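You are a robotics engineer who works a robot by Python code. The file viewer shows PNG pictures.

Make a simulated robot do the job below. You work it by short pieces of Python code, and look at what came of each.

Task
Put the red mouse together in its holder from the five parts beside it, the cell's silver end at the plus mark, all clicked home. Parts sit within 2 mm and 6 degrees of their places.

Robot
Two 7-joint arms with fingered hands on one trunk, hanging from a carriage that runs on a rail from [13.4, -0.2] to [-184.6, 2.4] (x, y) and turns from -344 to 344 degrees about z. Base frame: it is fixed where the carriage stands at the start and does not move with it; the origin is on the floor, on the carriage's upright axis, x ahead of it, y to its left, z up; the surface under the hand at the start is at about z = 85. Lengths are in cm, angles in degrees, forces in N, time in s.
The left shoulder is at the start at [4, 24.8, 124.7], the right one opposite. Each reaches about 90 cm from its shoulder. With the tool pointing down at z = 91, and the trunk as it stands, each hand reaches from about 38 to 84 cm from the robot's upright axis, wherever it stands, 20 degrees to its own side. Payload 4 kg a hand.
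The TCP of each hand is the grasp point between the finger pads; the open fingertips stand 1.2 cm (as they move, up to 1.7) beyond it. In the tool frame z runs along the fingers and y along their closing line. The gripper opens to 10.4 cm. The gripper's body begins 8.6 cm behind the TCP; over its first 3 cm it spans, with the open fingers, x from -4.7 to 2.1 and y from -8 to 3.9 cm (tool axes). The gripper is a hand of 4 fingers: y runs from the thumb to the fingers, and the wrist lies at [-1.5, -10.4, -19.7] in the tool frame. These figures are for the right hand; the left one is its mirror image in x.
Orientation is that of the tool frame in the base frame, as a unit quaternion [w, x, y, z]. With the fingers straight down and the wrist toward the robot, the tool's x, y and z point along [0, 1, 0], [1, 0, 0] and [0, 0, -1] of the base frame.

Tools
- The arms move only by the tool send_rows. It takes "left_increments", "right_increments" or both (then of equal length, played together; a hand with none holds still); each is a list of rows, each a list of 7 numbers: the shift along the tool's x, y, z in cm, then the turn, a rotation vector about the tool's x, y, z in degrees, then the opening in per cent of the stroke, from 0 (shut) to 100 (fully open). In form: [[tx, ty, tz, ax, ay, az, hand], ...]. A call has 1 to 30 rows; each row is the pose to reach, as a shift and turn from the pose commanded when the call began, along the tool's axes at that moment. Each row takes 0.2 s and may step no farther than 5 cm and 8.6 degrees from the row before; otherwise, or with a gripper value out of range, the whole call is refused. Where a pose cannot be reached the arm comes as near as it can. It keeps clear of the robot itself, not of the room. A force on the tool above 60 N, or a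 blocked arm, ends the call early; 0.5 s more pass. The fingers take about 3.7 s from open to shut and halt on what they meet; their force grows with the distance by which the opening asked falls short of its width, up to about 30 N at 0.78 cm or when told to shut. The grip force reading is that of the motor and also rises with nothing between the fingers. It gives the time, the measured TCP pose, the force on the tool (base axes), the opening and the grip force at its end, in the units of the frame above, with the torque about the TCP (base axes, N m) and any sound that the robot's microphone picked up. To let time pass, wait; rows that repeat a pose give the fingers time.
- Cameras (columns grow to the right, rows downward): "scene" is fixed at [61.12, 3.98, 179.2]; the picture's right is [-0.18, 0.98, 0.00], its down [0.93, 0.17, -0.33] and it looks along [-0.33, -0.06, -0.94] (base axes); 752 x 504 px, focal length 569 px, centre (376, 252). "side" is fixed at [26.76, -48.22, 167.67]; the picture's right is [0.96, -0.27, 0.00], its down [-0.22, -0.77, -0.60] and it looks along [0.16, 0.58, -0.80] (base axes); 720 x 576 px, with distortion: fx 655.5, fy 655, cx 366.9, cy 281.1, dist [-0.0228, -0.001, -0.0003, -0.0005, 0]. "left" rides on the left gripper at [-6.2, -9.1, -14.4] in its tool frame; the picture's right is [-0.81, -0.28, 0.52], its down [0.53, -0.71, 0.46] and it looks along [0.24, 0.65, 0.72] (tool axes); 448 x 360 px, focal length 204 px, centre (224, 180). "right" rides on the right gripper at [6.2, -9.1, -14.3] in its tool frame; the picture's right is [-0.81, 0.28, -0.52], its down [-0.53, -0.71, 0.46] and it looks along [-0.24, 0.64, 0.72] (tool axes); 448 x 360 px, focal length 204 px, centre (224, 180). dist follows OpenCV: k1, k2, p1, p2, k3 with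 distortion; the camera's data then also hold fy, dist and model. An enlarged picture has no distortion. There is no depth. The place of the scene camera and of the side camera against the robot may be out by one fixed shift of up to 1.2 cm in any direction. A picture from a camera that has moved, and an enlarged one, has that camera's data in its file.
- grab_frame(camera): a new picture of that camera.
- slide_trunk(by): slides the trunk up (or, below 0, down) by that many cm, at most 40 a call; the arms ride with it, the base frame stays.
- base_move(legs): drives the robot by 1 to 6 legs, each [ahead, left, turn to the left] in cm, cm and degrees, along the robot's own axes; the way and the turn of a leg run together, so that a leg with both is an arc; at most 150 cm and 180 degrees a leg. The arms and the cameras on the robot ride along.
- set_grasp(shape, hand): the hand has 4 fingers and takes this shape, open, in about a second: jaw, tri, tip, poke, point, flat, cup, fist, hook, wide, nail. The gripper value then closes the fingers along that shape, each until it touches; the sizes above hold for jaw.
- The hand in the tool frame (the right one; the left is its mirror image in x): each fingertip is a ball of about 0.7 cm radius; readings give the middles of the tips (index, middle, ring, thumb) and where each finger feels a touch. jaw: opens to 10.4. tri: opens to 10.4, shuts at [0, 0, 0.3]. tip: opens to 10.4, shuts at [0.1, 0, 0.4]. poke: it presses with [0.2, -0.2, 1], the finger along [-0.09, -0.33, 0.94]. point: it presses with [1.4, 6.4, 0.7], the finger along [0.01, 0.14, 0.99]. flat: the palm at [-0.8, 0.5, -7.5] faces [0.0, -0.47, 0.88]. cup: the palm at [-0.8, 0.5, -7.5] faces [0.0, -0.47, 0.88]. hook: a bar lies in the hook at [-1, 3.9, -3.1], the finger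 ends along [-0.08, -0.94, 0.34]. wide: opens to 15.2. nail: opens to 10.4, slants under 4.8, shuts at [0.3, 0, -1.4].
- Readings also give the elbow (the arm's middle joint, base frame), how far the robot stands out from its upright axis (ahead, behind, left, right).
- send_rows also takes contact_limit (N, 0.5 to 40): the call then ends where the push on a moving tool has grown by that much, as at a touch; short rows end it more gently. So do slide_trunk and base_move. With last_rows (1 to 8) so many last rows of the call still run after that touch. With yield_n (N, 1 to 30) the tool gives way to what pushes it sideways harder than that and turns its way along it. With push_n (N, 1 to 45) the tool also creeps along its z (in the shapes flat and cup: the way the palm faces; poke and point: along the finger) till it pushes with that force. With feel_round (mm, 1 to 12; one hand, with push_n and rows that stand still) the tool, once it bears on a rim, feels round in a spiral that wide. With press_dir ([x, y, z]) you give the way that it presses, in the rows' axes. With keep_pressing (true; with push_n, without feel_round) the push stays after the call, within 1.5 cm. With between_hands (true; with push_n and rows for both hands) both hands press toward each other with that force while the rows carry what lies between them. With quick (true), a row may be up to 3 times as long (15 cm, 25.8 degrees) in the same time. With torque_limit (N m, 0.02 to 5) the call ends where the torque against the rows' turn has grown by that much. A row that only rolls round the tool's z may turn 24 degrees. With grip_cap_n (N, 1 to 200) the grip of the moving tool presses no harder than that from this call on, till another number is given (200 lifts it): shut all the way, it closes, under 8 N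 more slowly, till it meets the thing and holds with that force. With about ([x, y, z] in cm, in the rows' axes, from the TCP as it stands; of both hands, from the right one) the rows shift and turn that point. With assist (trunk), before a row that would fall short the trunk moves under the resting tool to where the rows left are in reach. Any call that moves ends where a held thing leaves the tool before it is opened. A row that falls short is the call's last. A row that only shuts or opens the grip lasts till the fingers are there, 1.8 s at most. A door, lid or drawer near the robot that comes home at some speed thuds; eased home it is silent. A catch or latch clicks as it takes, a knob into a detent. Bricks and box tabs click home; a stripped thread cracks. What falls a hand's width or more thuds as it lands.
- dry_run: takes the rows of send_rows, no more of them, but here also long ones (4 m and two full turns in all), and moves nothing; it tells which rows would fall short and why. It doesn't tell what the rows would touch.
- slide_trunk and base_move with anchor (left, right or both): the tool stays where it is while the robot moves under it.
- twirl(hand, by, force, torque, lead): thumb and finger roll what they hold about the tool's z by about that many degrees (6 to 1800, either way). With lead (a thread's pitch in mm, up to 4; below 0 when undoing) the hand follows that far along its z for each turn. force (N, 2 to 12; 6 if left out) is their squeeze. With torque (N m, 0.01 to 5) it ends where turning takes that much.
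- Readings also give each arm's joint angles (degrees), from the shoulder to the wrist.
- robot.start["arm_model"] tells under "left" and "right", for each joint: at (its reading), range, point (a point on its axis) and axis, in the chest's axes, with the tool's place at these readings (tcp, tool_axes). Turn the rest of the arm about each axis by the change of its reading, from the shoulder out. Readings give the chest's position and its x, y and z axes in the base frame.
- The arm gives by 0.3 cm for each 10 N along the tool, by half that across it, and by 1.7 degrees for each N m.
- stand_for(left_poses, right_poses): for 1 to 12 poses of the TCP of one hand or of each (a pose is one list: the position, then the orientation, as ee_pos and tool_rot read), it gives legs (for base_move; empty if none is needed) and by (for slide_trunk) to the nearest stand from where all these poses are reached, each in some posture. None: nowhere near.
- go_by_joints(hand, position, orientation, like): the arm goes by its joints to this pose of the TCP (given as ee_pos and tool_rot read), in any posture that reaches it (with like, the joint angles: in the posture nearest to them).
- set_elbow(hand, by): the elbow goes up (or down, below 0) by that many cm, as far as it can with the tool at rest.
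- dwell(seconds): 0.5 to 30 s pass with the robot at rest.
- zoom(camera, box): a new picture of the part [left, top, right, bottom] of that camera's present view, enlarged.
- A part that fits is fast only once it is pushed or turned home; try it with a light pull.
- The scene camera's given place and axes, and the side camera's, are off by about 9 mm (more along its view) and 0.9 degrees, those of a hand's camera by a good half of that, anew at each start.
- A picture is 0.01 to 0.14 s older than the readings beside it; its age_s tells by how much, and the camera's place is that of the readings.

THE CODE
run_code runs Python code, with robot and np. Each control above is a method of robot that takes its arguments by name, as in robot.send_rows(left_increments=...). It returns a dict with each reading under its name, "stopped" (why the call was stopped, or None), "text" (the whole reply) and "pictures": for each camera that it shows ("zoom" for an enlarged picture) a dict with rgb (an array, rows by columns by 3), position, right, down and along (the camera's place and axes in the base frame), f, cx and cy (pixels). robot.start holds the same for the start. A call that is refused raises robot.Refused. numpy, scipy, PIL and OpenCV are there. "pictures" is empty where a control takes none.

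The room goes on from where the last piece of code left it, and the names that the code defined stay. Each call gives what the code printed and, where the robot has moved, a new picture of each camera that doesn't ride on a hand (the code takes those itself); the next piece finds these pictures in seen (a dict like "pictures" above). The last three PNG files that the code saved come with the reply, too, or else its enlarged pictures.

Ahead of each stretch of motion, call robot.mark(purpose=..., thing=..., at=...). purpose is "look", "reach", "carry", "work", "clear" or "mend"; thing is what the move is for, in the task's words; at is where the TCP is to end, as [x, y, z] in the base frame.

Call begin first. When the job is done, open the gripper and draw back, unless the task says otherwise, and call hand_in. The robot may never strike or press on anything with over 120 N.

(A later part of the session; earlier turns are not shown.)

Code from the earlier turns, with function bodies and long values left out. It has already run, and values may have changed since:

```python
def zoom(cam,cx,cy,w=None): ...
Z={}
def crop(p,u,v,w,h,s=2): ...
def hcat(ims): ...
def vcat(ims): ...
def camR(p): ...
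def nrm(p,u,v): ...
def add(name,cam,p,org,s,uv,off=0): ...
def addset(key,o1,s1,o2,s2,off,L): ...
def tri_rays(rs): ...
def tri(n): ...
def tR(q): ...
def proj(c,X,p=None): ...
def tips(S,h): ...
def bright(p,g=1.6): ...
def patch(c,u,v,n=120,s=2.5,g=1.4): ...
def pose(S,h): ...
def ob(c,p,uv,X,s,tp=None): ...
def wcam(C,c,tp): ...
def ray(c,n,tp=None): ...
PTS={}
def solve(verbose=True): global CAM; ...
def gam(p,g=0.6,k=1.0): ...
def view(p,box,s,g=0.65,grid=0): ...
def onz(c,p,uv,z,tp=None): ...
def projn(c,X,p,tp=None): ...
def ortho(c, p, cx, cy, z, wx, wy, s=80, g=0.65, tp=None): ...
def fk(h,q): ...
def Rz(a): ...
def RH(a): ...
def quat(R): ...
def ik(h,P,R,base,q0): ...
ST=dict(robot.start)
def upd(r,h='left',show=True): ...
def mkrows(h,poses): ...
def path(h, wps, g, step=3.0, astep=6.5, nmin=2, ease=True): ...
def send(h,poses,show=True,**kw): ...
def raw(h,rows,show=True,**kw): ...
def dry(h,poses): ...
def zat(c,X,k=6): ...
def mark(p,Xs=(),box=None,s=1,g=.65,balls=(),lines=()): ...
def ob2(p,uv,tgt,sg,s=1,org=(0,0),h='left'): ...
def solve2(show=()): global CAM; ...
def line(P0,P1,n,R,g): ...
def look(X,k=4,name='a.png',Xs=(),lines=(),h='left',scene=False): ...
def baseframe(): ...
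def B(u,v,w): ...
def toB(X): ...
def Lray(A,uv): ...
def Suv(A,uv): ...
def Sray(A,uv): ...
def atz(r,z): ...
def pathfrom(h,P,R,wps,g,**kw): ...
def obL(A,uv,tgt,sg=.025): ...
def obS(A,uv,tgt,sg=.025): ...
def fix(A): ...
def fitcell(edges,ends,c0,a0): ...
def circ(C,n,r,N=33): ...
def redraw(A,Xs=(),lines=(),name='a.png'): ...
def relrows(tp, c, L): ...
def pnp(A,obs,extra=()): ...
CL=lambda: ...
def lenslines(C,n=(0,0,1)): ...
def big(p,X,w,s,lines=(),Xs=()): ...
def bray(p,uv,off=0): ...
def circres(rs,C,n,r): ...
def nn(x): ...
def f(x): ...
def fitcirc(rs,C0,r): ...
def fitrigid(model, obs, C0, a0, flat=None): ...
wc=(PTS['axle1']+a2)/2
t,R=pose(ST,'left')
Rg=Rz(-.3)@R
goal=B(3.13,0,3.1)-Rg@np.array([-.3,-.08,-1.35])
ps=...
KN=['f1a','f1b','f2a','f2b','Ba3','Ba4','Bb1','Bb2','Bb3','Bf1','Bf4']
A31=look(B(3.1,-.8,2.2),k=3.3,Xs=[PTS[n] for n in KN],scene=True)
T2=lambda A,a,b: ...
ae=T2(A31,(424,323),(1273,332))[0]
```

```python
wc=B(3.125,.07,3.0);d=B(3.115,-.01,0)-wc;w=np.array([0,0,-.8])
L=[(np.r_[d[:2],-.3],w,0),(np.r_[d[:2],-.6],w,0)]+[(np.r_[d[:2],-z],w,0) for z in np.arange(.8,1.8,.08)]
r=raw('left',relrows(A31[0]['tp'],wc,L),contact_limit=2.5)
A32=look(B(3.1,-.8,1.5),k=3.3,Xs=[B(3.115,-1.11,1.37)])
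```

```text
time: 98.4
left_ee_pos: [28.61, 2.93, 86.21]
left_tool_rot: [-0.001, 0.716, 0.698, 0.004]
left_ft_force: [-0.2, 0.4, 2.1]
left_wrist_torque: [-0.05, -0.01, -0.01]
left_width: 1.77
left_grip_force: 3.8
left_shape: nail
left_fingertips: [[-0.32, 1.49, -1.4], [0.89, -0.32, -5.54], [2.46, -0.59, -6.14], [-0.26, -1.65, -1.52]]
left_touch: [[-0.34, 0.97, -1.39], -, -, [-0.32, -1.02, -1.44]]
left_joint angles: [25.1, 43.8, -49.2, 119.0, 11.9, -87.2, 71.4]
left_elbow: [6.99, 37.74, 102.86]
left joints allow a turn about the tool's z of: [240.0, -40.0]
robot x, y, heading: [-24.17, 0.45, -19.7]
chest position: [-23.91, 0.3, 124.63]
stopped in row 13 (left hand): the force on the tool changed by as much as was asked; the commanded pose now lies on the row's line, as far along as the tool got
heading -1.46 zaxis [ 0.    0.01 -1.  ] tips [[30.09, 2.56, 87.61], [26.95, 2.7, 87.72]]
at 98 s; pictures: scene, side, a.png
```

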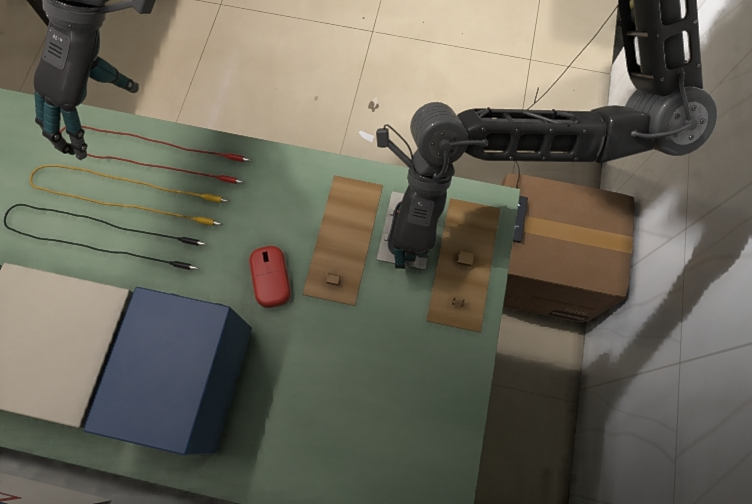

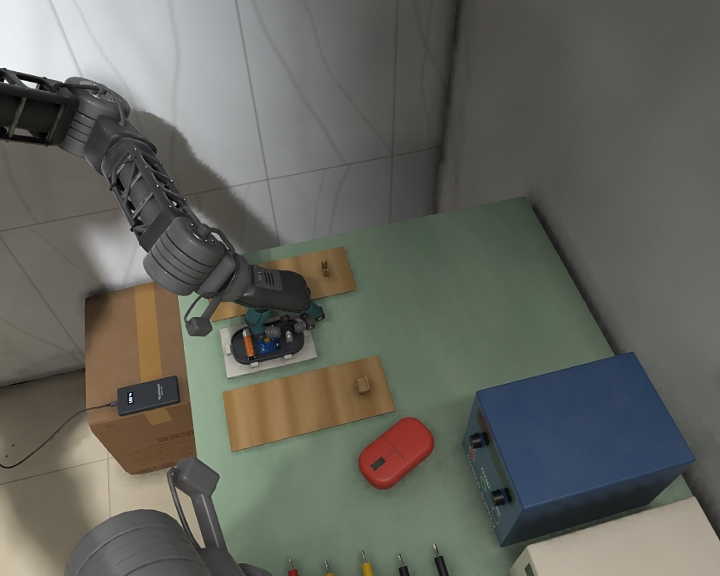

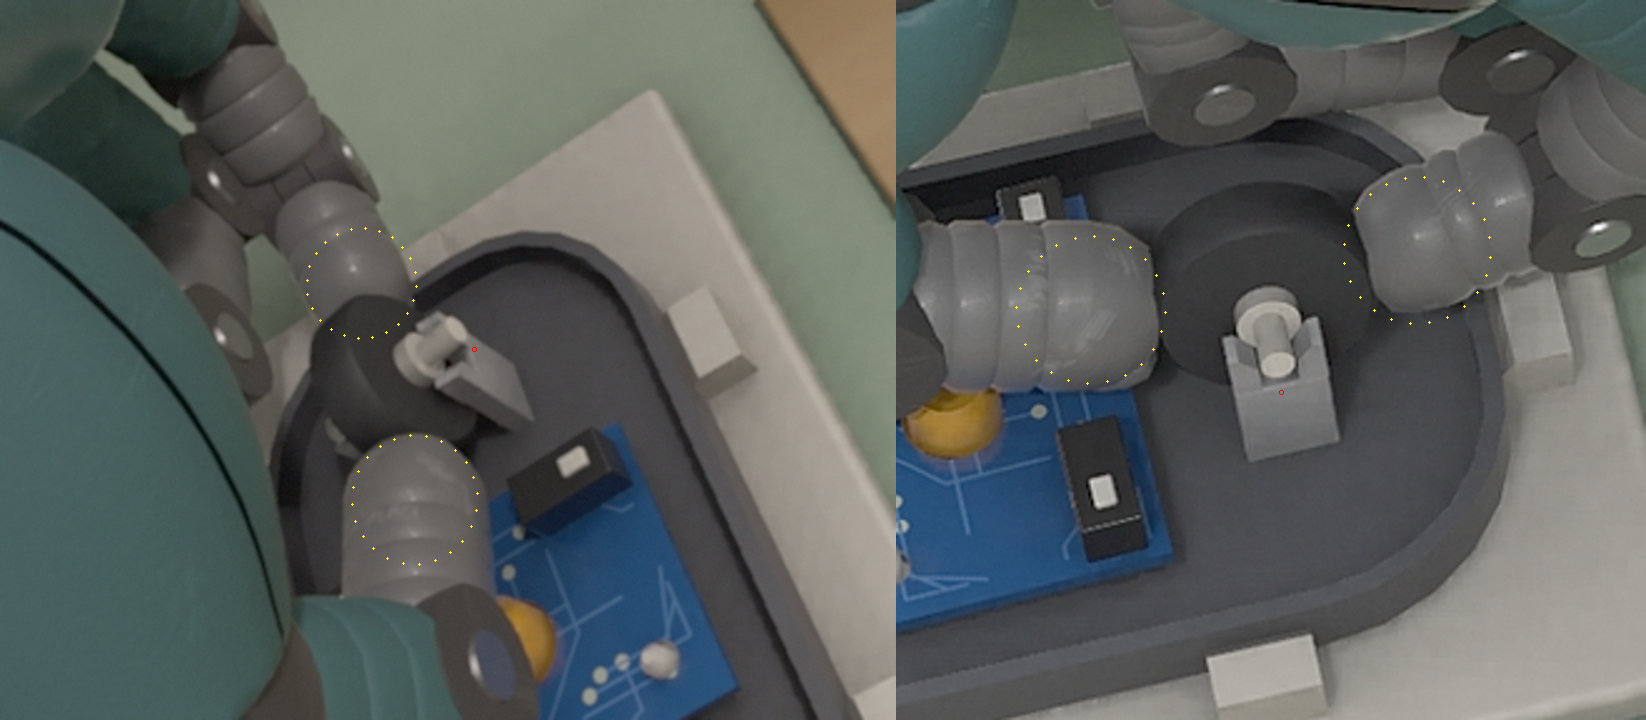

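```python
pnp(A32,dict(Bb1=(741,353),Bb2=(699,378),Bb3=(665,308)))
for n,a,b in [('end',(456,331),(1278,364)),('hub',(417,357),(1269,320)),('bt2',(573,462),(1103,492))]:
    X,e=T2(A32,a,b);print(n,toB(X),e)
ae=T2(A32,(456,331),(1278,364))[0]
o,d_=Lray(A32,(333,438));b_=(o-ae)@d_;disc=b_**2-((o-ae)@(o-ae)-2.2**2);print(disc,[toB(o+d_*(-b_+s*np.sqrt(max(disc,0)))) for s in(1,-1)])
pL=zat('left',B(3.1,0,1.6));pL['tp']=A32[0]['tp'];pS=A32[1]
hcat([big(pL,B(3.1,0,1.6),240,3.3),big(pS,B(3.1,0,1.6),120,6.6)]).save('b.png')
```

```text
pnp [ 0.04  0.07  0.   -0.    0.01  0.01] 0.01647277800953062
end [ 3.14 -1.12  1.91] 0.005303973261134972
hub [ 3.15 -0.54  1.85] 0.03361069617360741
bt2 [ 1.28 -1.65  1.22] 0.008087136504389405
1.3302654690331792 [array([3.05, 1.04, 1.54]), array([1.86, 0.06, 3.26])]
at 98 s; pictures: b.png
```

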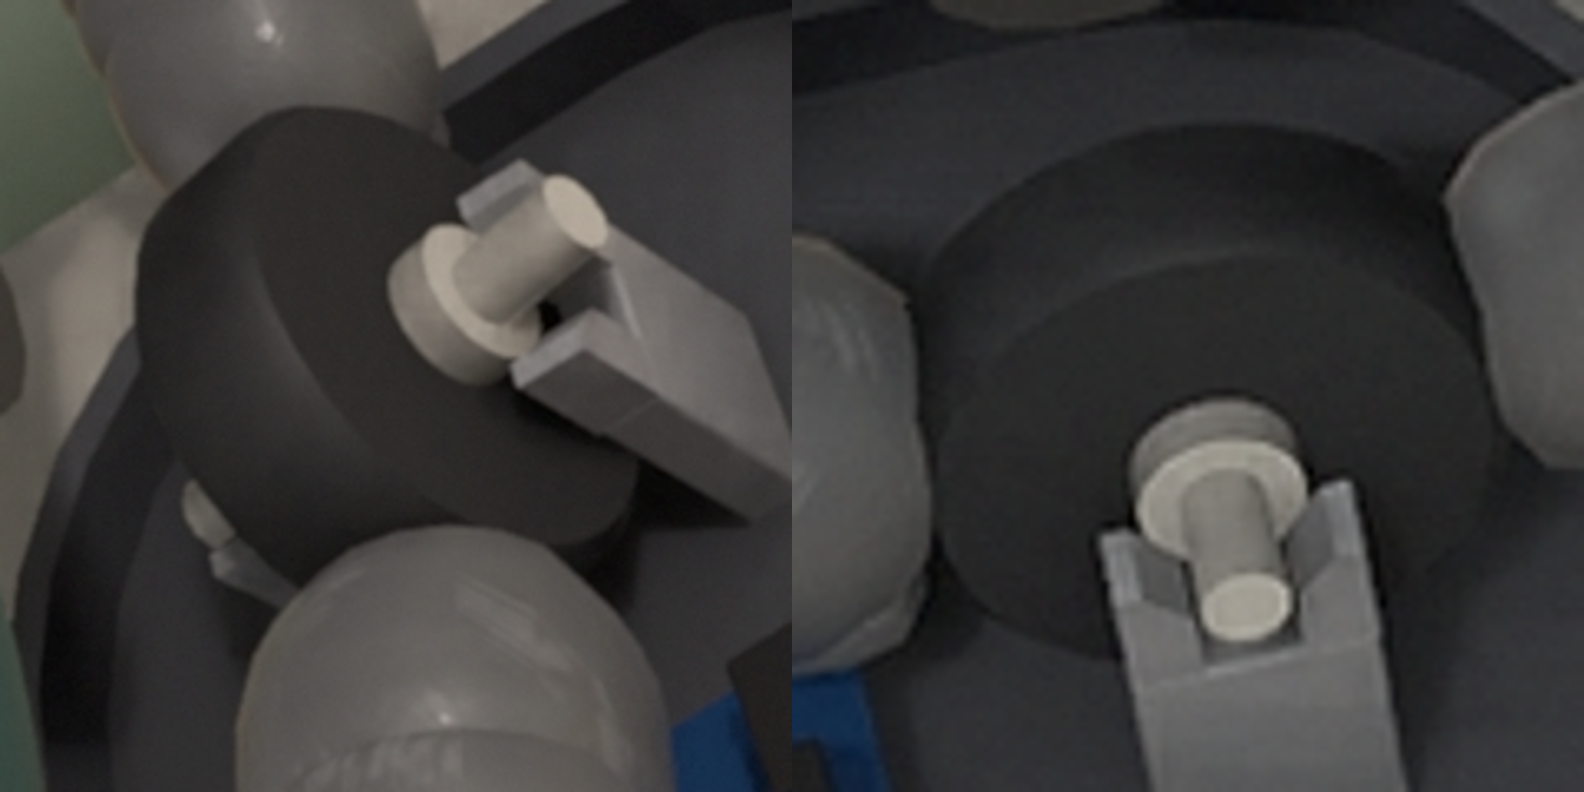

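```python
wc=B(3.1,-.04,1.72);w=np.array([0,0,0.])
L=[(np.r_[0,.08,0.02],w,0)]+[(np.r_[0,.09,-z],w,0) for z in np.arange(.04,.5,.06)]
r=raw('left',relrows(A32[0]['tp'],wc,L),contact_limit=4)
pL=zat('left',B(3.1,0,1.6));pS=zat('side',B(3.1,0,1.6))
hcat([big(pL,B(3.1,0,1.6),240,3.3),big(pS,B(3.1,0,1.6),120,6.6,Xs=[B(3.115,-1.11,1.37)])]).save('b.png')
```

```text
time: 100.5
left_ee_pos: [28.57, 3.0, 86.12]
left_tool_rot: [-0.002, 0.716, 0.698, 0.004]
left_ft_force: [-1.7, 0.9, 1.9]
left_wrist_torque: [-0.02, 0.0, 0.04]
left_width: 1.6
left_grip_force: 3.8
left_shape: nail
left_fingertips: [[-0.24, 1.63, -1.33], [0.89, -0.32, -5.54], [2.46, -0.59, -6.14], [-0.18, -1.68, -1.56]]
left_touch: [[-0.29, 1.05, -1.31], -, -, [-0.25, -1.33, -1.43]]
left_joint angles: [24.9, 43.8, -49.2, 118.9, 11.8, -87.0, 71.4]
left_elbow: [6.51, 38.11, 102.85]
left joints allow a turn about the tool's z of: [240.0, -40.0]
robot x, y, heading: [-24.16, 0.45, -19.7]
chest position: [-23.92, 0.3, 124.62]
stopped in row 8 (left hand): the force on the tool changed by as much as was asked; the commanded pose now lies on the row's line, as far along as the tool got
heading -1.46 zaxis [ 0.    0.01 -1.  ] tips [[30.19, 2.71, 87.45], [26.88, 2.85, 87.67]]
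at 100 s; pictures: scene, side, b.png
```

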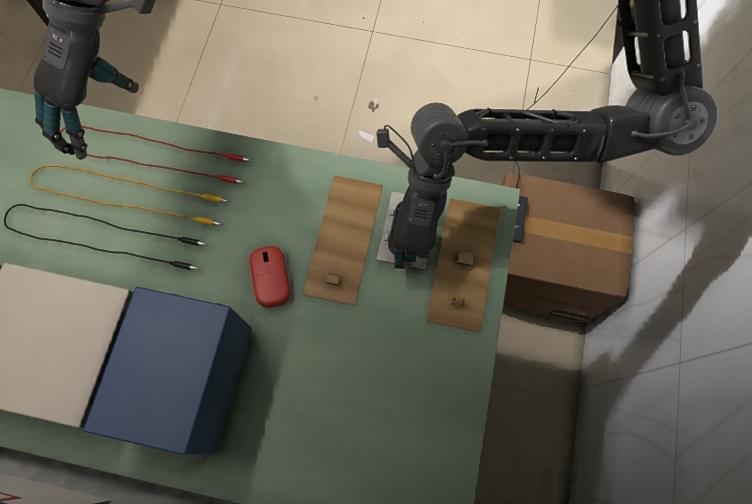

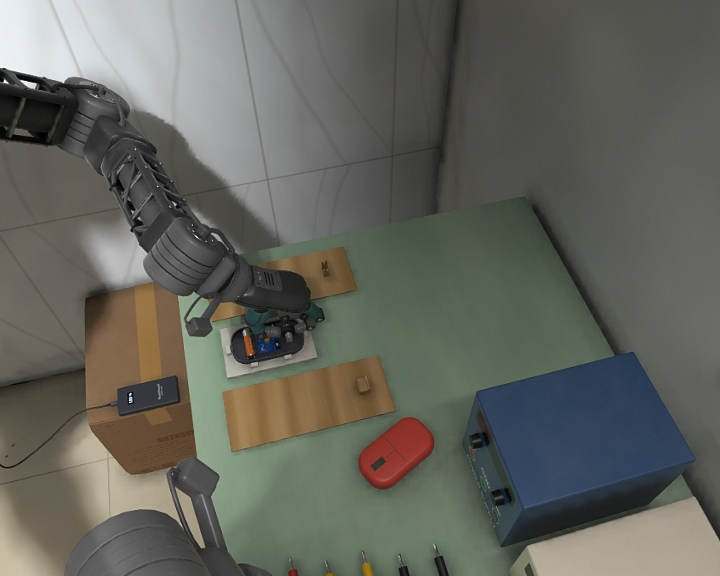

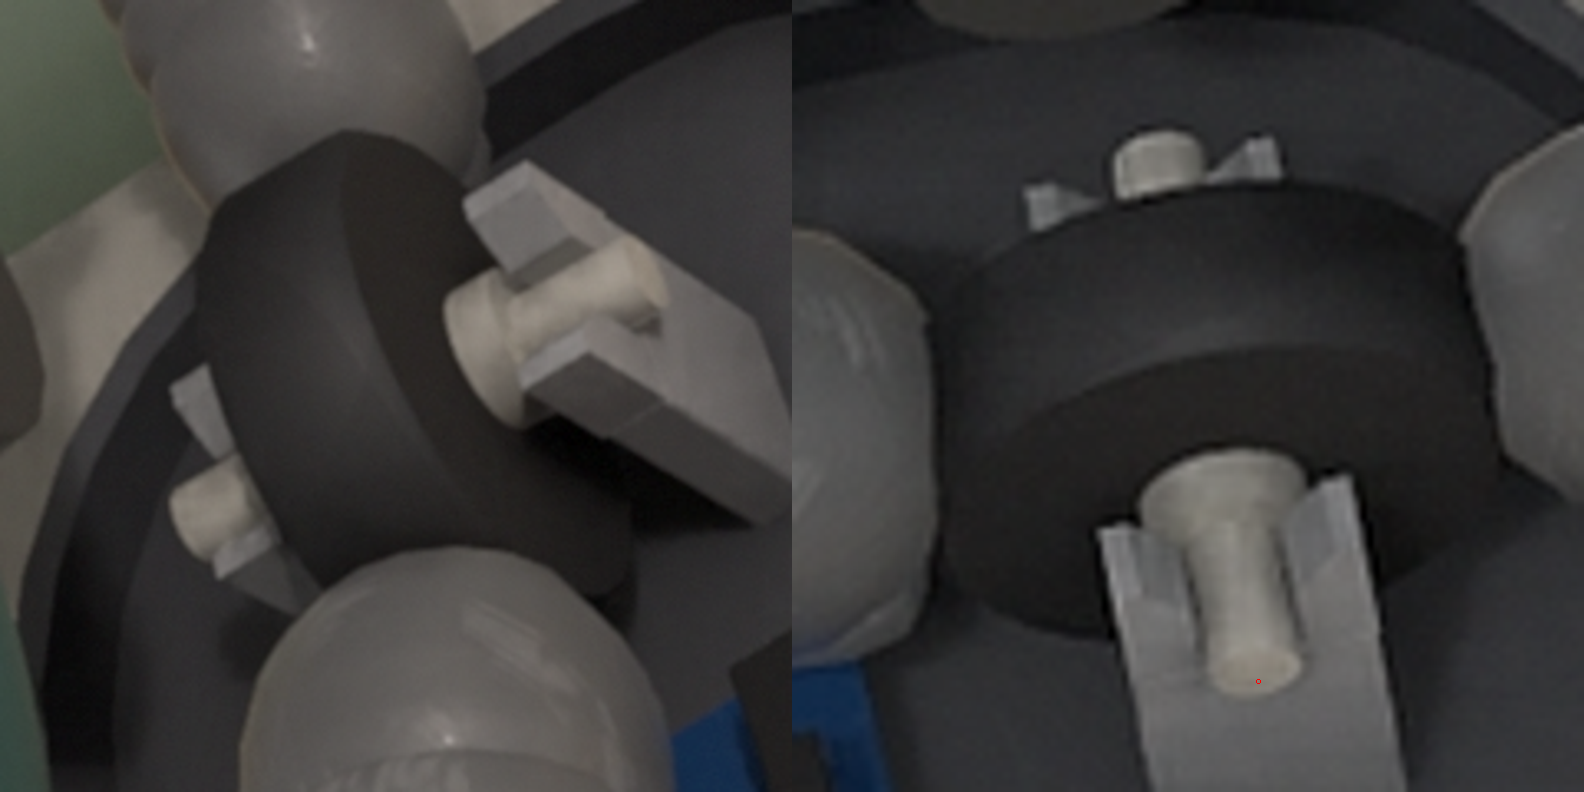

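```python
robot.mark(purpose='work',thing='wheel',at=list(map(float,B(3.2,.3,1.5))))
r=raw('left',[[-.04,0,-.03,0,0,0,24],[-.04,0,-.03,0,0,0,24],[-.04,0,-.8,0,0,0,24],[-.04,0,-1.6,0,0,0,24],[-.04,0,-2.05,0,0,0,15],[-.04,0,-2.05,0,0,0,0]])
A33=look(B(3.1,-.8,1.8),k=3.3,Xs=[B(3.115,-1.11,1.37)]+[PTS[n] for n in ['Bb1','Bb2','Bb3']]);print(toB(tips(ST,'left')[0]),toB(tips(ST,'left')[3]))
```

```text
time: 103.5
left_ee_pos: [28.62, 2.94, 88.14]
left_tool_rot: [-0.002, 0.716, 0.698, 0.004]
left_ft_force: [0.5, 0.2, 0.0]
left_wrist_torque: [-0.03, -0.02, 0.0]
left_width: 0.0
left_grip_force: 3.0
left_shape: nail
left_fingertips: [[-0.37, 0.51, -1.27], [0.88, -0.43, -4.87], [2.49, -0.76, -5.51], [-0.17, -0.67, -1.49]]
left_joint angles: [26.2, 43.7, -47.9, 120.7, 13.5, -89.7, 70.4]
left_elbow: [7.09, 37.69, 103.08]
left joints allow a turn about the tool's z of: [240.0, -40.0]
robot x, y, heading: [-24.17, 0.45, -19.7]
chest position: [-23.92, 0.3, 124.63]
heading -1.46 zaxis [ 0.    0.01 -1.  ] tips [[29.12, 2.55, 89.41], [27.94, 2.77, 89.63]]
[ 3.7  -0.13  3.5 ] [2.52 0.08 3.72]
at 104 s; pictures: scene, side, a.png
```

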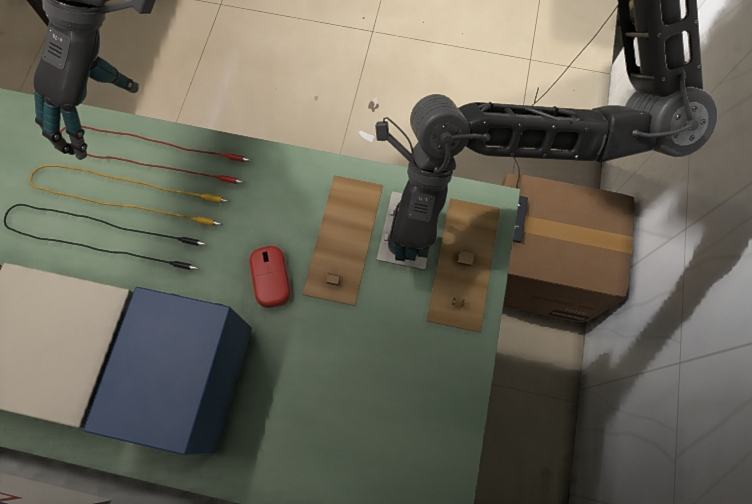

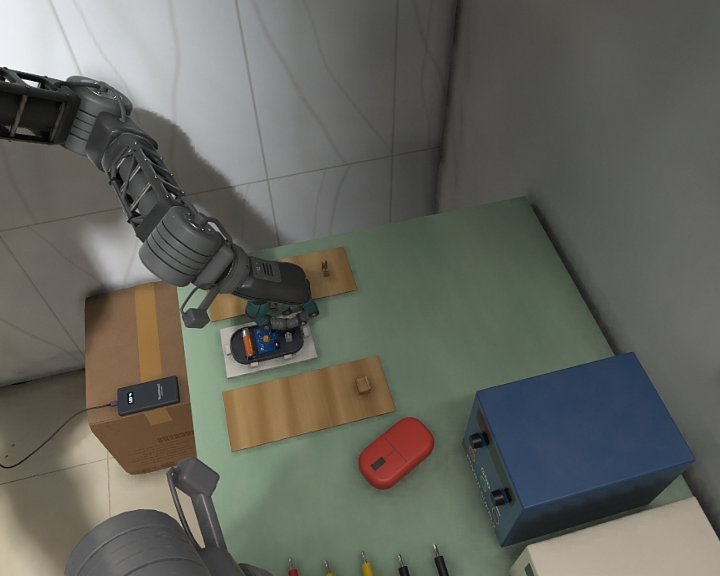

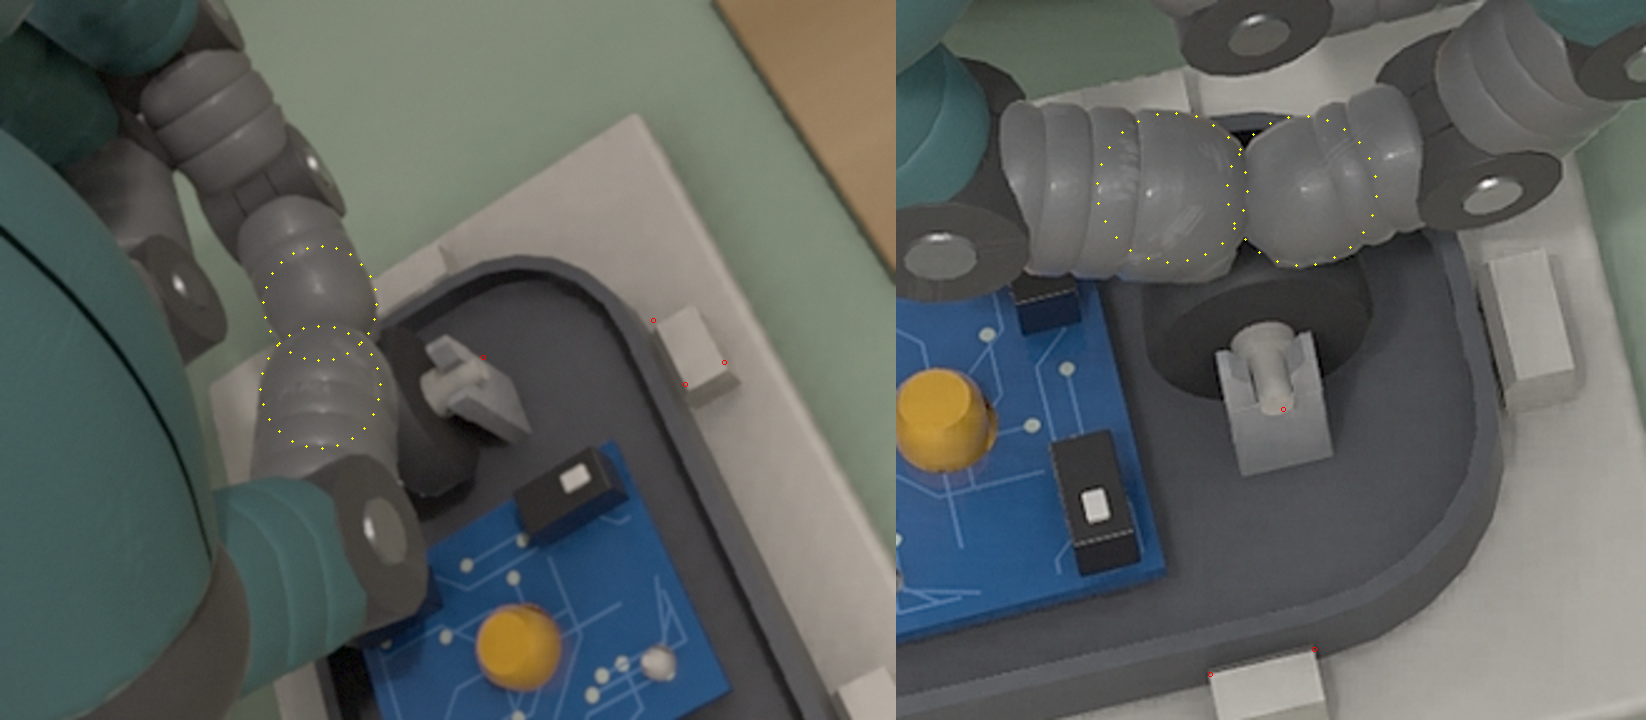

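```python
r=raw('left',[[0.03,-.1,0,0,0,0,0]]*7,push_n=12,grip_cap_n=8)
A34=look(B(3.1,-.8,1.8),k=3.3,Xs=[B(3.115,-1.11,1.37)]+[PTS[n] for n in ['Bb1','Bb2','Bb3']]);print(toB(tips(ST,'left')[0]),toB(tips(ST,'left')[3]))
```

```text
time: 105.5
left_ee_pos: [28.84, 2.91, 87.61]
left_tool_rot: [-0.001, 0.716, 0.698, 0.005]
left_ft_force: [0.8, 0.6, 11.9]
left_mean force: [0.2, 0.03, 10.37]
left_wrist_torque: [-0.02, 0.02, 0.02]
left_width: 0.0
left_grip_force: 8.1
left_shape: nail
left_fingertips: [[-0.33, 0.39, -1.56], [0.82, -0.23, -5.9], [2.44, -0.38, -6.49], [-0.32, -0.65, -1.55]]
left_joint angles: [25.6, 43.6, -48.1, 120.0, 12.7, -88.7, 70.6]
left_elbow: [6.86, 37.71, 103.1]
left joints allow a turn about the tool's z of: [240.0, -40.0]
robot x, y, heading: [-24.17, 0.45, -19.7]
chest position: [-23.88, 0.35, 124.65]
heading -1.46 zaxis [ 0.01  0.01 -1.  ] tips [[29.21, 2.56, 89.17], [28.17, 2.59, 89.15]]
[ 3.8  -0.11  3.26] [ 2.76 -0.09  3.24]
at 105 s; pictures: scene, side, a.png
```

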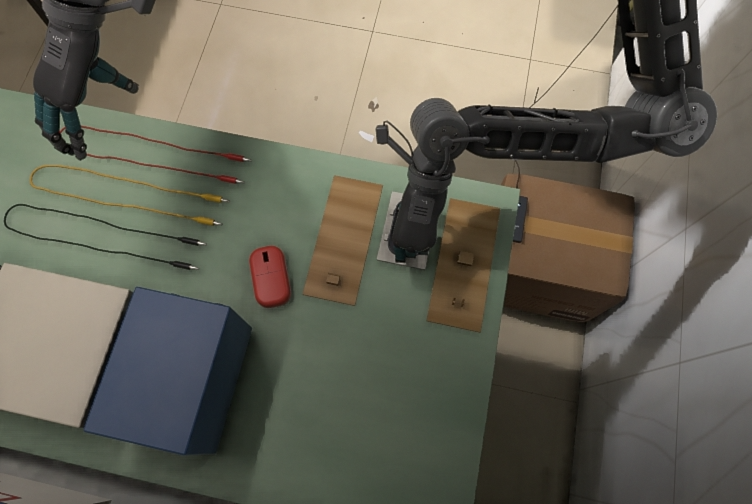

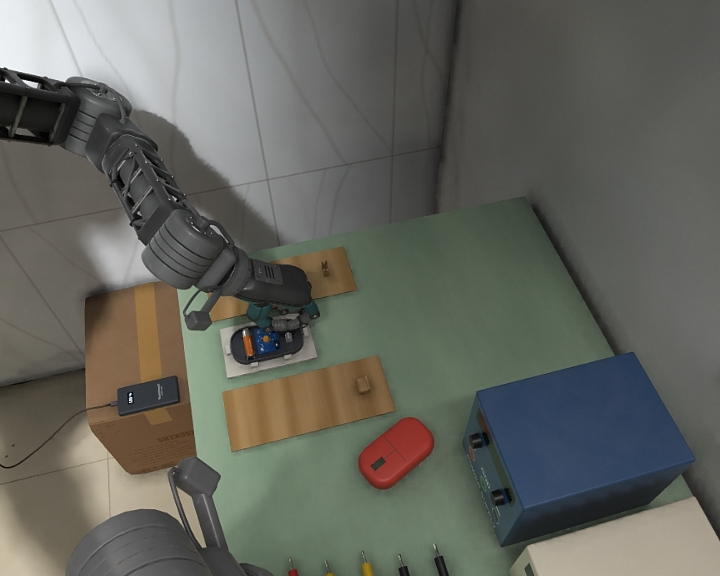

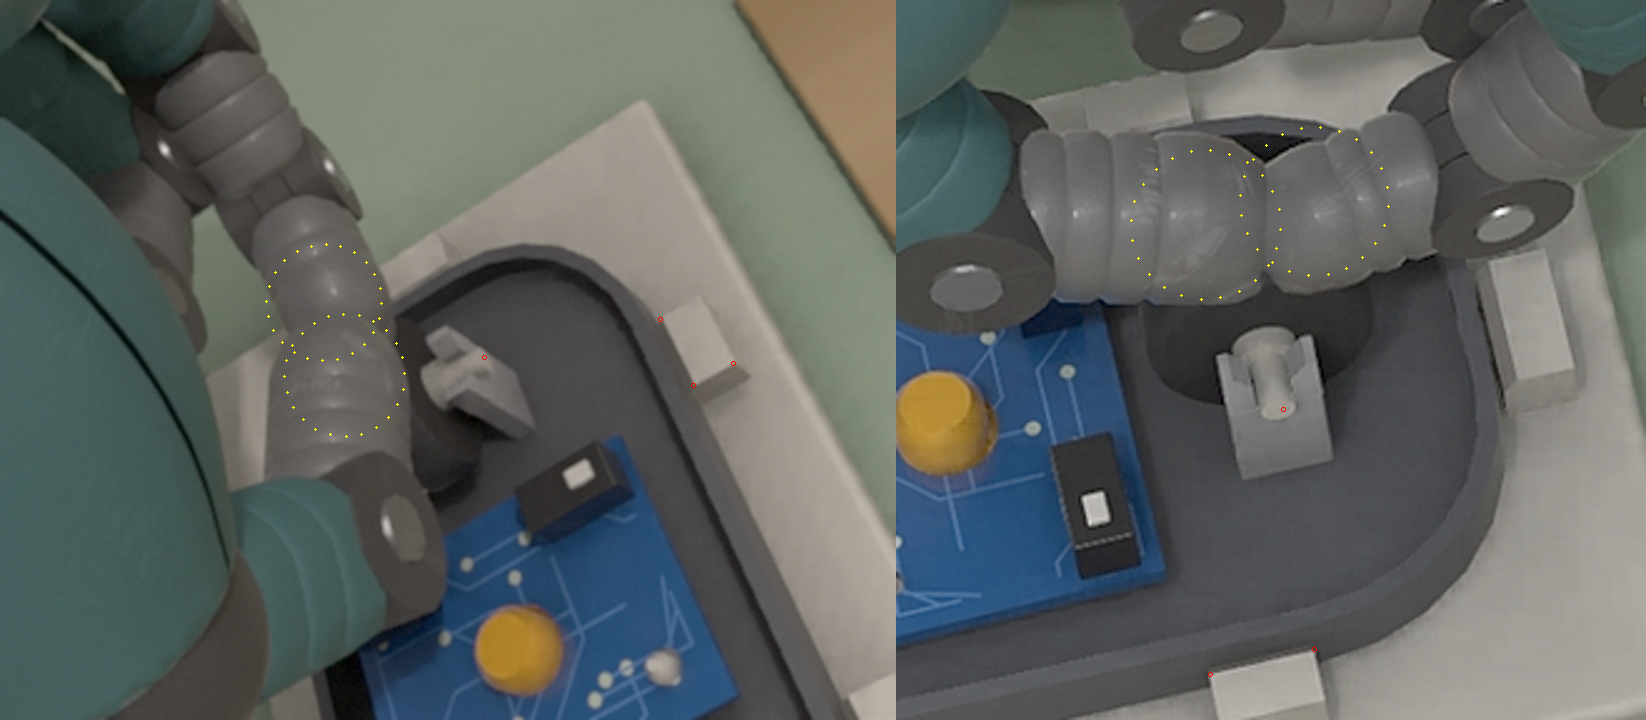

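```python
for n,a,b in [('near',(642,275),(1254,671)),('far',(190,525),(1158,152)),('f1a',(558,368),(1126,562)),('f1b',(497,187),(1346,512)),('f2a outer',(219,572),(1036,187)),('f2b outer',(173,393),(1265,140)),('slot outer',(645,332),(1252,655))]:
    X,e=tri_rays([bray(pL,a),bray(pS,b,792)]);print(n,toB(X),round(e,3))
pL2=zat('left',B(3.1,-.5,1.6));pS2=zat('side',B(3.1,0,1.6));pC=zat('scene',B(3.1,0,1.6))
hcat([big(pL2,B(3.1,-.5,1.6),240,3.3),big(pS2,B(3.1,0,1.6),120,6.6,Xs=[B(3.115,-1.11,1.37)])]).save('b.png')
big(pC,B(3.1,0,1.6),200,4).save('c.png')
```

```text
near [ 3.11 -1.09  1.39] 0.009
far [3.19 1.13 1.49] 0.003
f1a [ 2.74 -0.73  1.71] 0.026
f1b [ 3.54 -0.79  1.82] 0.015
f2a outer [2.72 0.9  1.77] 0.012
f2b outer [3.57 0.87 1.81] 0.003
slot outer [ 3.11 -0.85  1.07] 0.042
at 105 s; pictures: b.png, c.png
```

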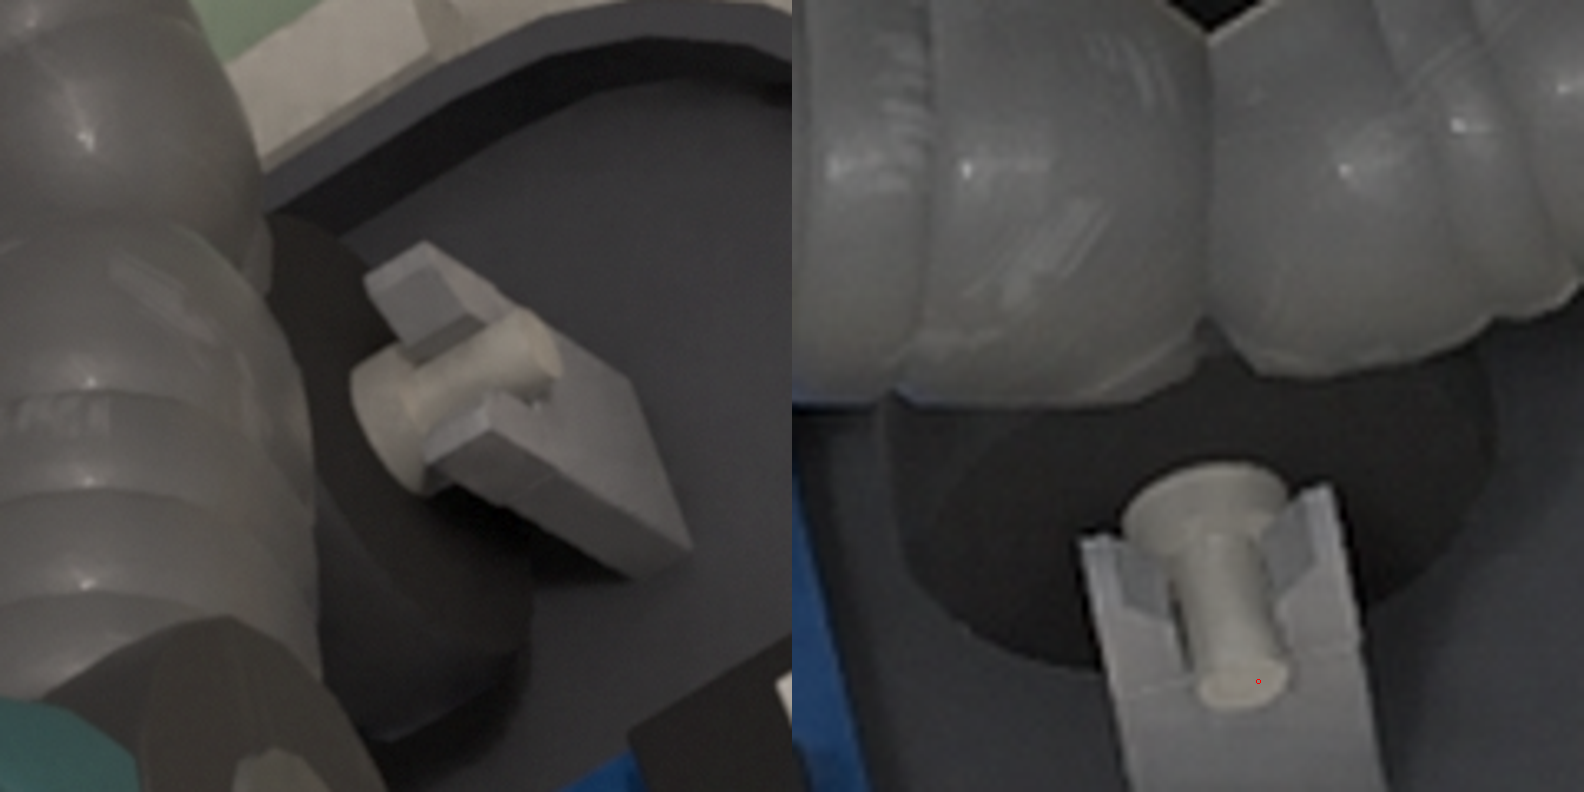

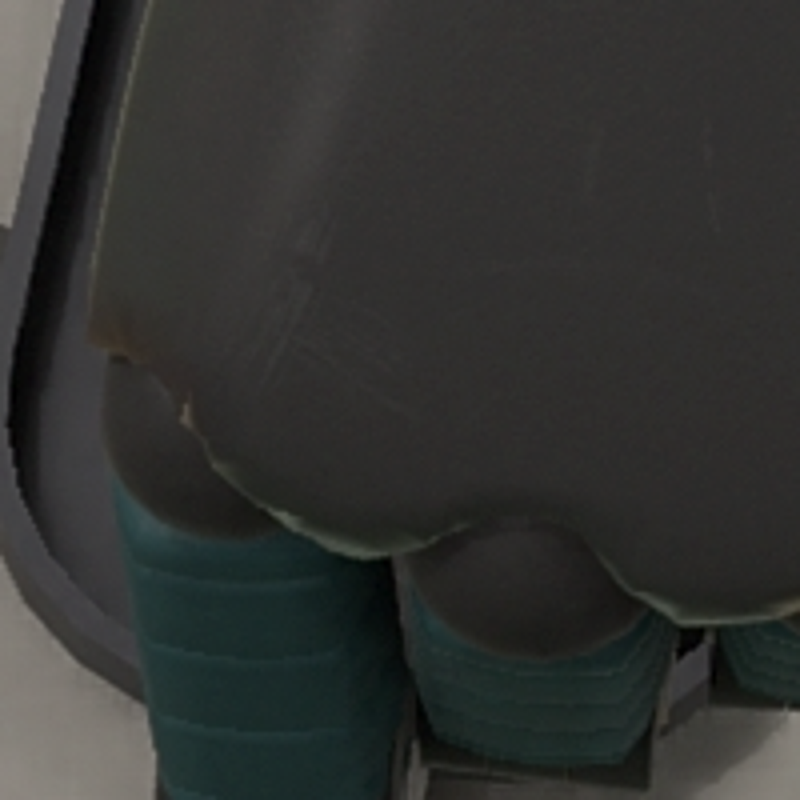

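```python
for n,a,b in [('near',(540,343),(1242,685)),('line a',(560,472),(1122,700)),('line b',(628,378),(1362,650)),('tip a',(494,392),(1092,610)),('tip b',(426,241),(1341,556)),('in a',(425,440),(1081,539)),('in b',(365,277),(1329,484)),('hubtop',(352,382),(1195,464))]:
    X,e=tri_rays([bray(pL2,a),bray(pS2,b,792)]);print(n,toB(X),round(e,3))
pw=zat('side',PTS['axle1']);pw2=zat('scene',PTS['axle1'])
Z['wheel','side']['c']='side';Z['wheel','side']['tp']=None
hcat([big(pw,PTS['axle1']+[0,.8,0],120,6.6),big(Z['wheel','side'],PTS['axle1']+[0,.8,0],120,6.6)]).save('c.png')
```

```text
near [ 3.06 -1.13  1.41] 0.008
line a [ 2.63 -0.92  1.16] 0.01
line b [ 3.41 -0.86  0.54] 0.282
tip a [ 2.58 -1.1   2.07] 0.0
tip b [ 3.5  -0.97  1.86] 0.005
in a [ 2.61 -0.73  1.98] 0.012
in b [ 3.51 -0.65  1.85] 0.006
hubtop [ 3.06 -0.48  1.91] 0.013
at 105 s; pictures: c.png
```

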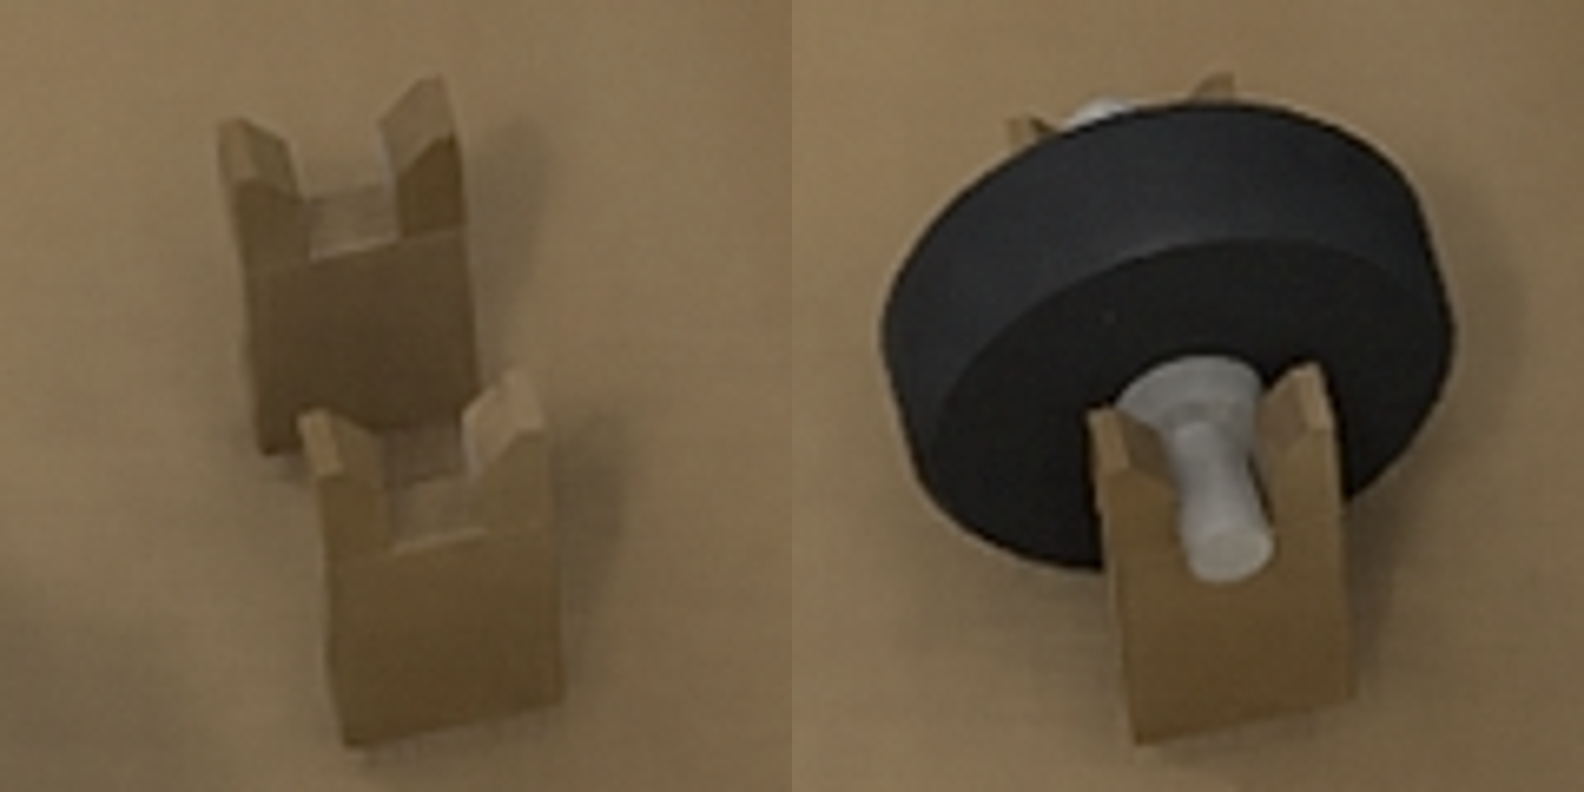

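```python
r=raw('left',[[0.06,-.08,0,0,0,0,0]]*5,push_n=19)
pL3=zat('left',B(3.1,-.5,1.6));pS3=zat('side',B(3.1,0,1.6))
hcat([big(pL3,B(3.1,-.5,1.6),240,3.3),big(pS3,B(3.1,0,1.6),120,6.6,Xs=[B(3.115,-1.11,1.37)])]).save('b.png')
```

```text
time: 106.7
left_ee_pos: [28.88, 2.91, 87.56]
left_tool_rot: [0.002, 0.716, 0.699, 0.006]
left_ft_force: [-0.5, -0.1, 18.5]
left_mean force: [-0.1, -0.17, 18.19]
left_wrist_torque: [-0.05, 0.09, -0.02]
left_width: 0.0
left_grip_force: 8.2
left_shape: nail
left_fingertips: [[-0.47, 0.41, -1.49], [0.82, -0.23, -5.9], [2.44, -0.38, -6.49], [-0.32, -0.67, -1.7]]
left_joint angles: [25.3, 43.7, -48.0, 120.0, 12.5, -88.3, 70.7]
left_elbow: [6.82, 37.62, 102.83]
left joints allow a turn about the tool's z of: [240.0, -40.0]
robot x, y, heading: [-24.17, 0.45, -19.7]
chest position: [-23.84, 0.35, 124.65]
heading -1.38 zaxis [ 0.01  0.01 -1.  ] tips [[29.26, 2.42, 89.05], [28.18, 2.6, 89.25]]
at 107 s; pictures: scene, side, b.png
```

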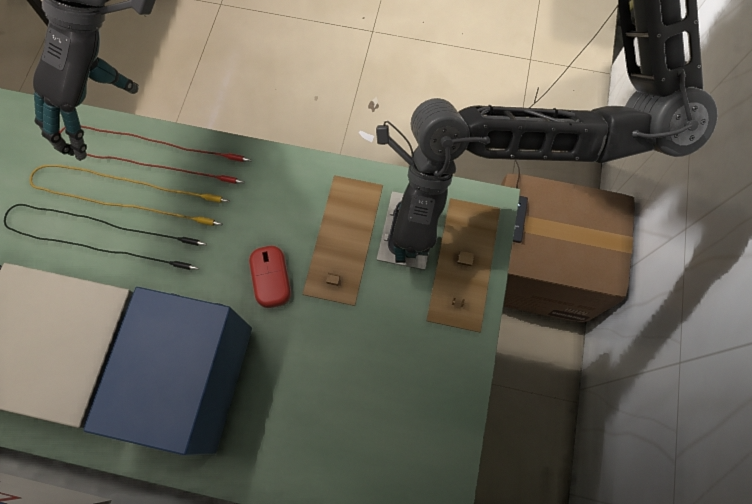

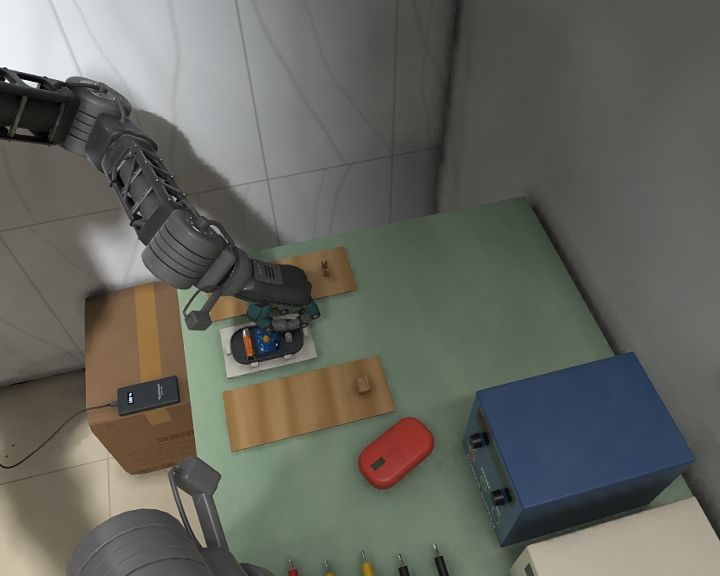

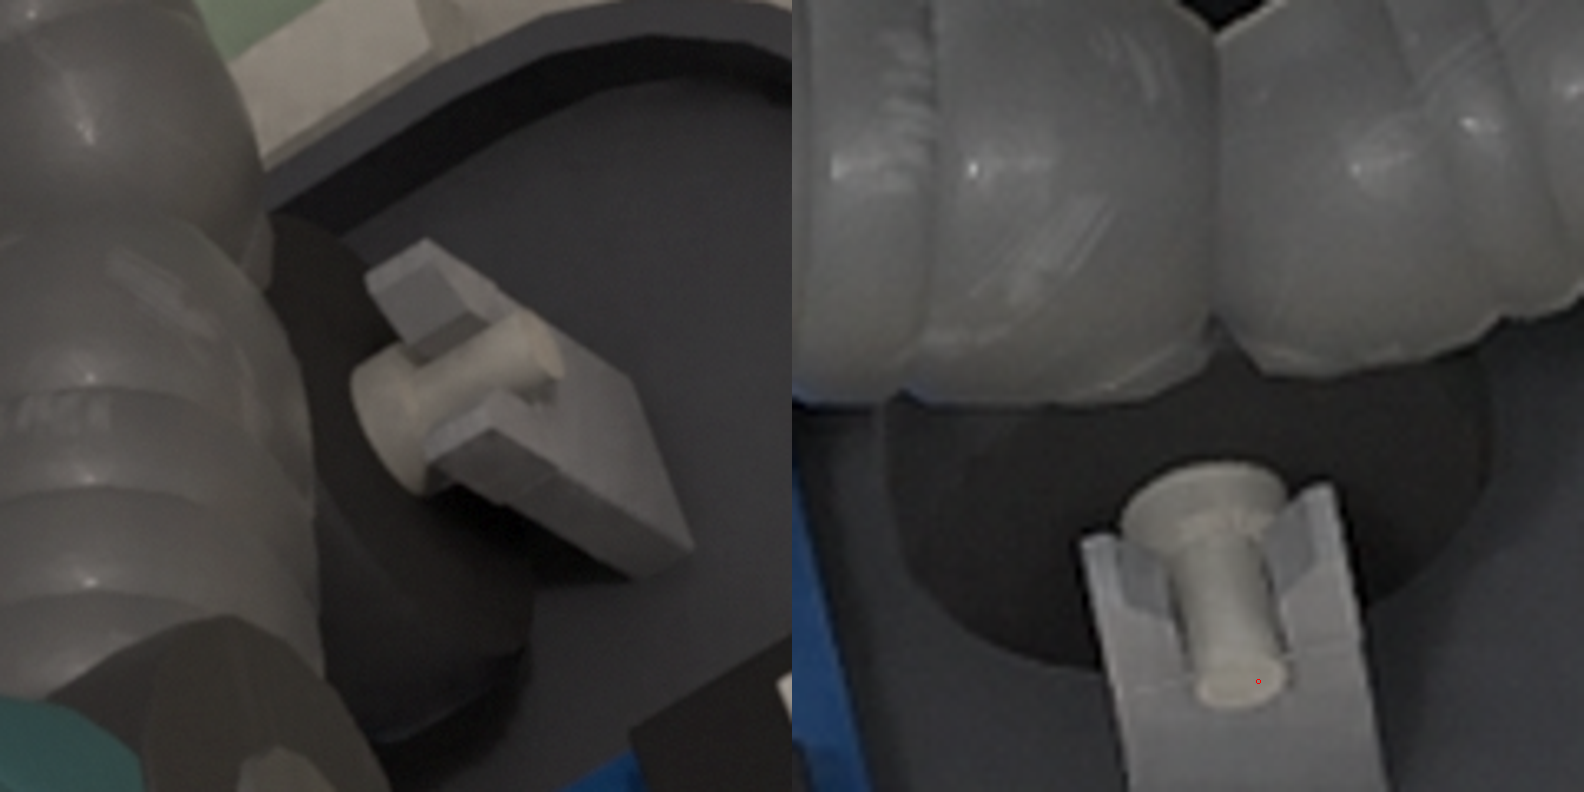

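```python
P=PTS;sc=(P['s1']+P['s2']+P['s3']+P['s4'])/4;e=P['l1']-P['l2'];ca_=np.degrees(np.arctan2(e[1],e[0]))-90;f_=sc-P['lj'];print(ca_,np.degrees(np.arctan2(f_[1],f_[0])),np.linalg.norm(f_))
cov=sc-3.12*Rz(ca_)[:,0];print(cov)
def dryseq(h,a0,a1):
    t,R=pose(ST,h);an=np.degrees(np.arctan2(R[1,1],R[0,1]))
    c=np.r_[cov[:2],86.1];b=B(0,0,1.4)
    ps=[(t+[0,0,3],R,70)]
    for k in np.linspace(0,1,6)[1:]: ps.append(((t+[0,0,3])*(1-k)+k*(c+[0,0,6]),RH(an*(1-k)+k*a0),70))
    ps.append((c,RH(a0),70))
    for k in np.linspace(0,1,10): ps.append(((c+[0,0,5])*(1-k)+k*(b+[0,0,4]),RH(a0*(1-k)+k*a1),70))
    ps.append((b,RH(a1),70))
    print(h,a0,a1);dry(h,ps)
for h,a0,a1 in [('left',-66,89),('left',-66,-271),('left',114,-91),('right',-66,89),('right',114,269),('right',114,-91)]:
    try: dryseq(h,a0,a1)
    except Exception as ex: print(ex)
```

```text
-155.74254296843816 -155.83760266697337 2.89407953645863
[ 38.36 -18.39  87.18]
left -66 89
left hand would fall short: row 17, 18 (row 17: joint 6, 7 at its end (1 is at the shoulder); short by 0.8 cm and 5.0 degrees; another posture of the arm reaches the last pose; with assist the robot looks for a place from which the rows are in reach)
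left fingertips at the last pose, as now bent (base frame): [[25.5, 3.3, 87.7], [24.3, 2.7, 92.1], [22.6, 2.5, 92.7], [25.3, 2.2, 87.9]]
left -66 -271
left hand would fall short: row 14, 15, 16, 17, 18 (row 14: joint 6, 7 at its end (1 is at the shoulder); short by 0.7 cm and 62.0 degrees; another posture of the arm reaches the last pose; with assist the robot looks for a place from which the rows are in reach)
left fingertips at the last pose, as now bent (base frame): [[25.5, 3.3, 87.7], [24.3, 2.7, 92.1], [22.6, 2.5, 92.7], [25.3, 2.2, 87.9]]
left 114 -91
left hand would fall short: row 6, 7, 8, 9 (row 6: the arm is stretched; short by 4.7 cm and 23.0 degrees; another posture of the arm reaches the last pose; with assist the robot looks for a place from which the rows are in reach)
left fingertips at the last pose, as now bent (base frame): [[24.5, 2.5, 87.7], [25.9, 3.0, 92.1], [27.6, 3.2, 92.7], [24.8, 3.6, 87.9]]
right -66 89
right hand would fall short: row 15, 16, 17, 18 (row 15: joint 7 at its end (1 is at the shoulder); short by 0.6 cm and 4.0 degrees; another posture of the arm reaches the last pose; with assist the robot looks for a place from which the rows are in reach)
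right fingertips at the last pose, as now bent (base frame): [[24.7, 8.5, 87.0], [26.4, 8.6, 86.9], [28.1, 8.6, 87.3], [25.1, -3.2, 87.1]]
right 114 269
right hand would fall short: row 3, 4, 5, 6, 7, 8, 9, 10, 11, 12, 13, 14, 15, 16, 17, 18 (row 3: joint 7 at its end (1 is at the shoulder); short by 3.1 cm and 13.0 degrees; no clear posture reaches the last pose from here; with assist the robot looks for a place from which the rows are in reach)
right fingertips at the last pose, as now bent (base frame): [[25.7, -3.1, 87.0], [24.0, -3.2, 86.9], [22.3, -3.2, 87.3], [25.3, 8.6, 87.1]]
right 114 -91
right hand would fall short: row 3, 4, 5, 6, 7, 8, 9, 10, 11, 14, 15, 16, 17, 18 (row 3: joint 7 at its end (1 is at the shoulder); short by 3.1 cm and 13.0 degrees; no clear posture reaches the last pose from here; with assist the robot looks for a place from which the rows are in reach)
right fingertips at the last pose, as now bent (base frame): [[25.7, -3.1, 87.0], [24.0, -3.2, 86.9], [22.3, -3.2, 87.3], [25.3, 8.6, 87.1]]
at 107 s; pictures: scene, side
```

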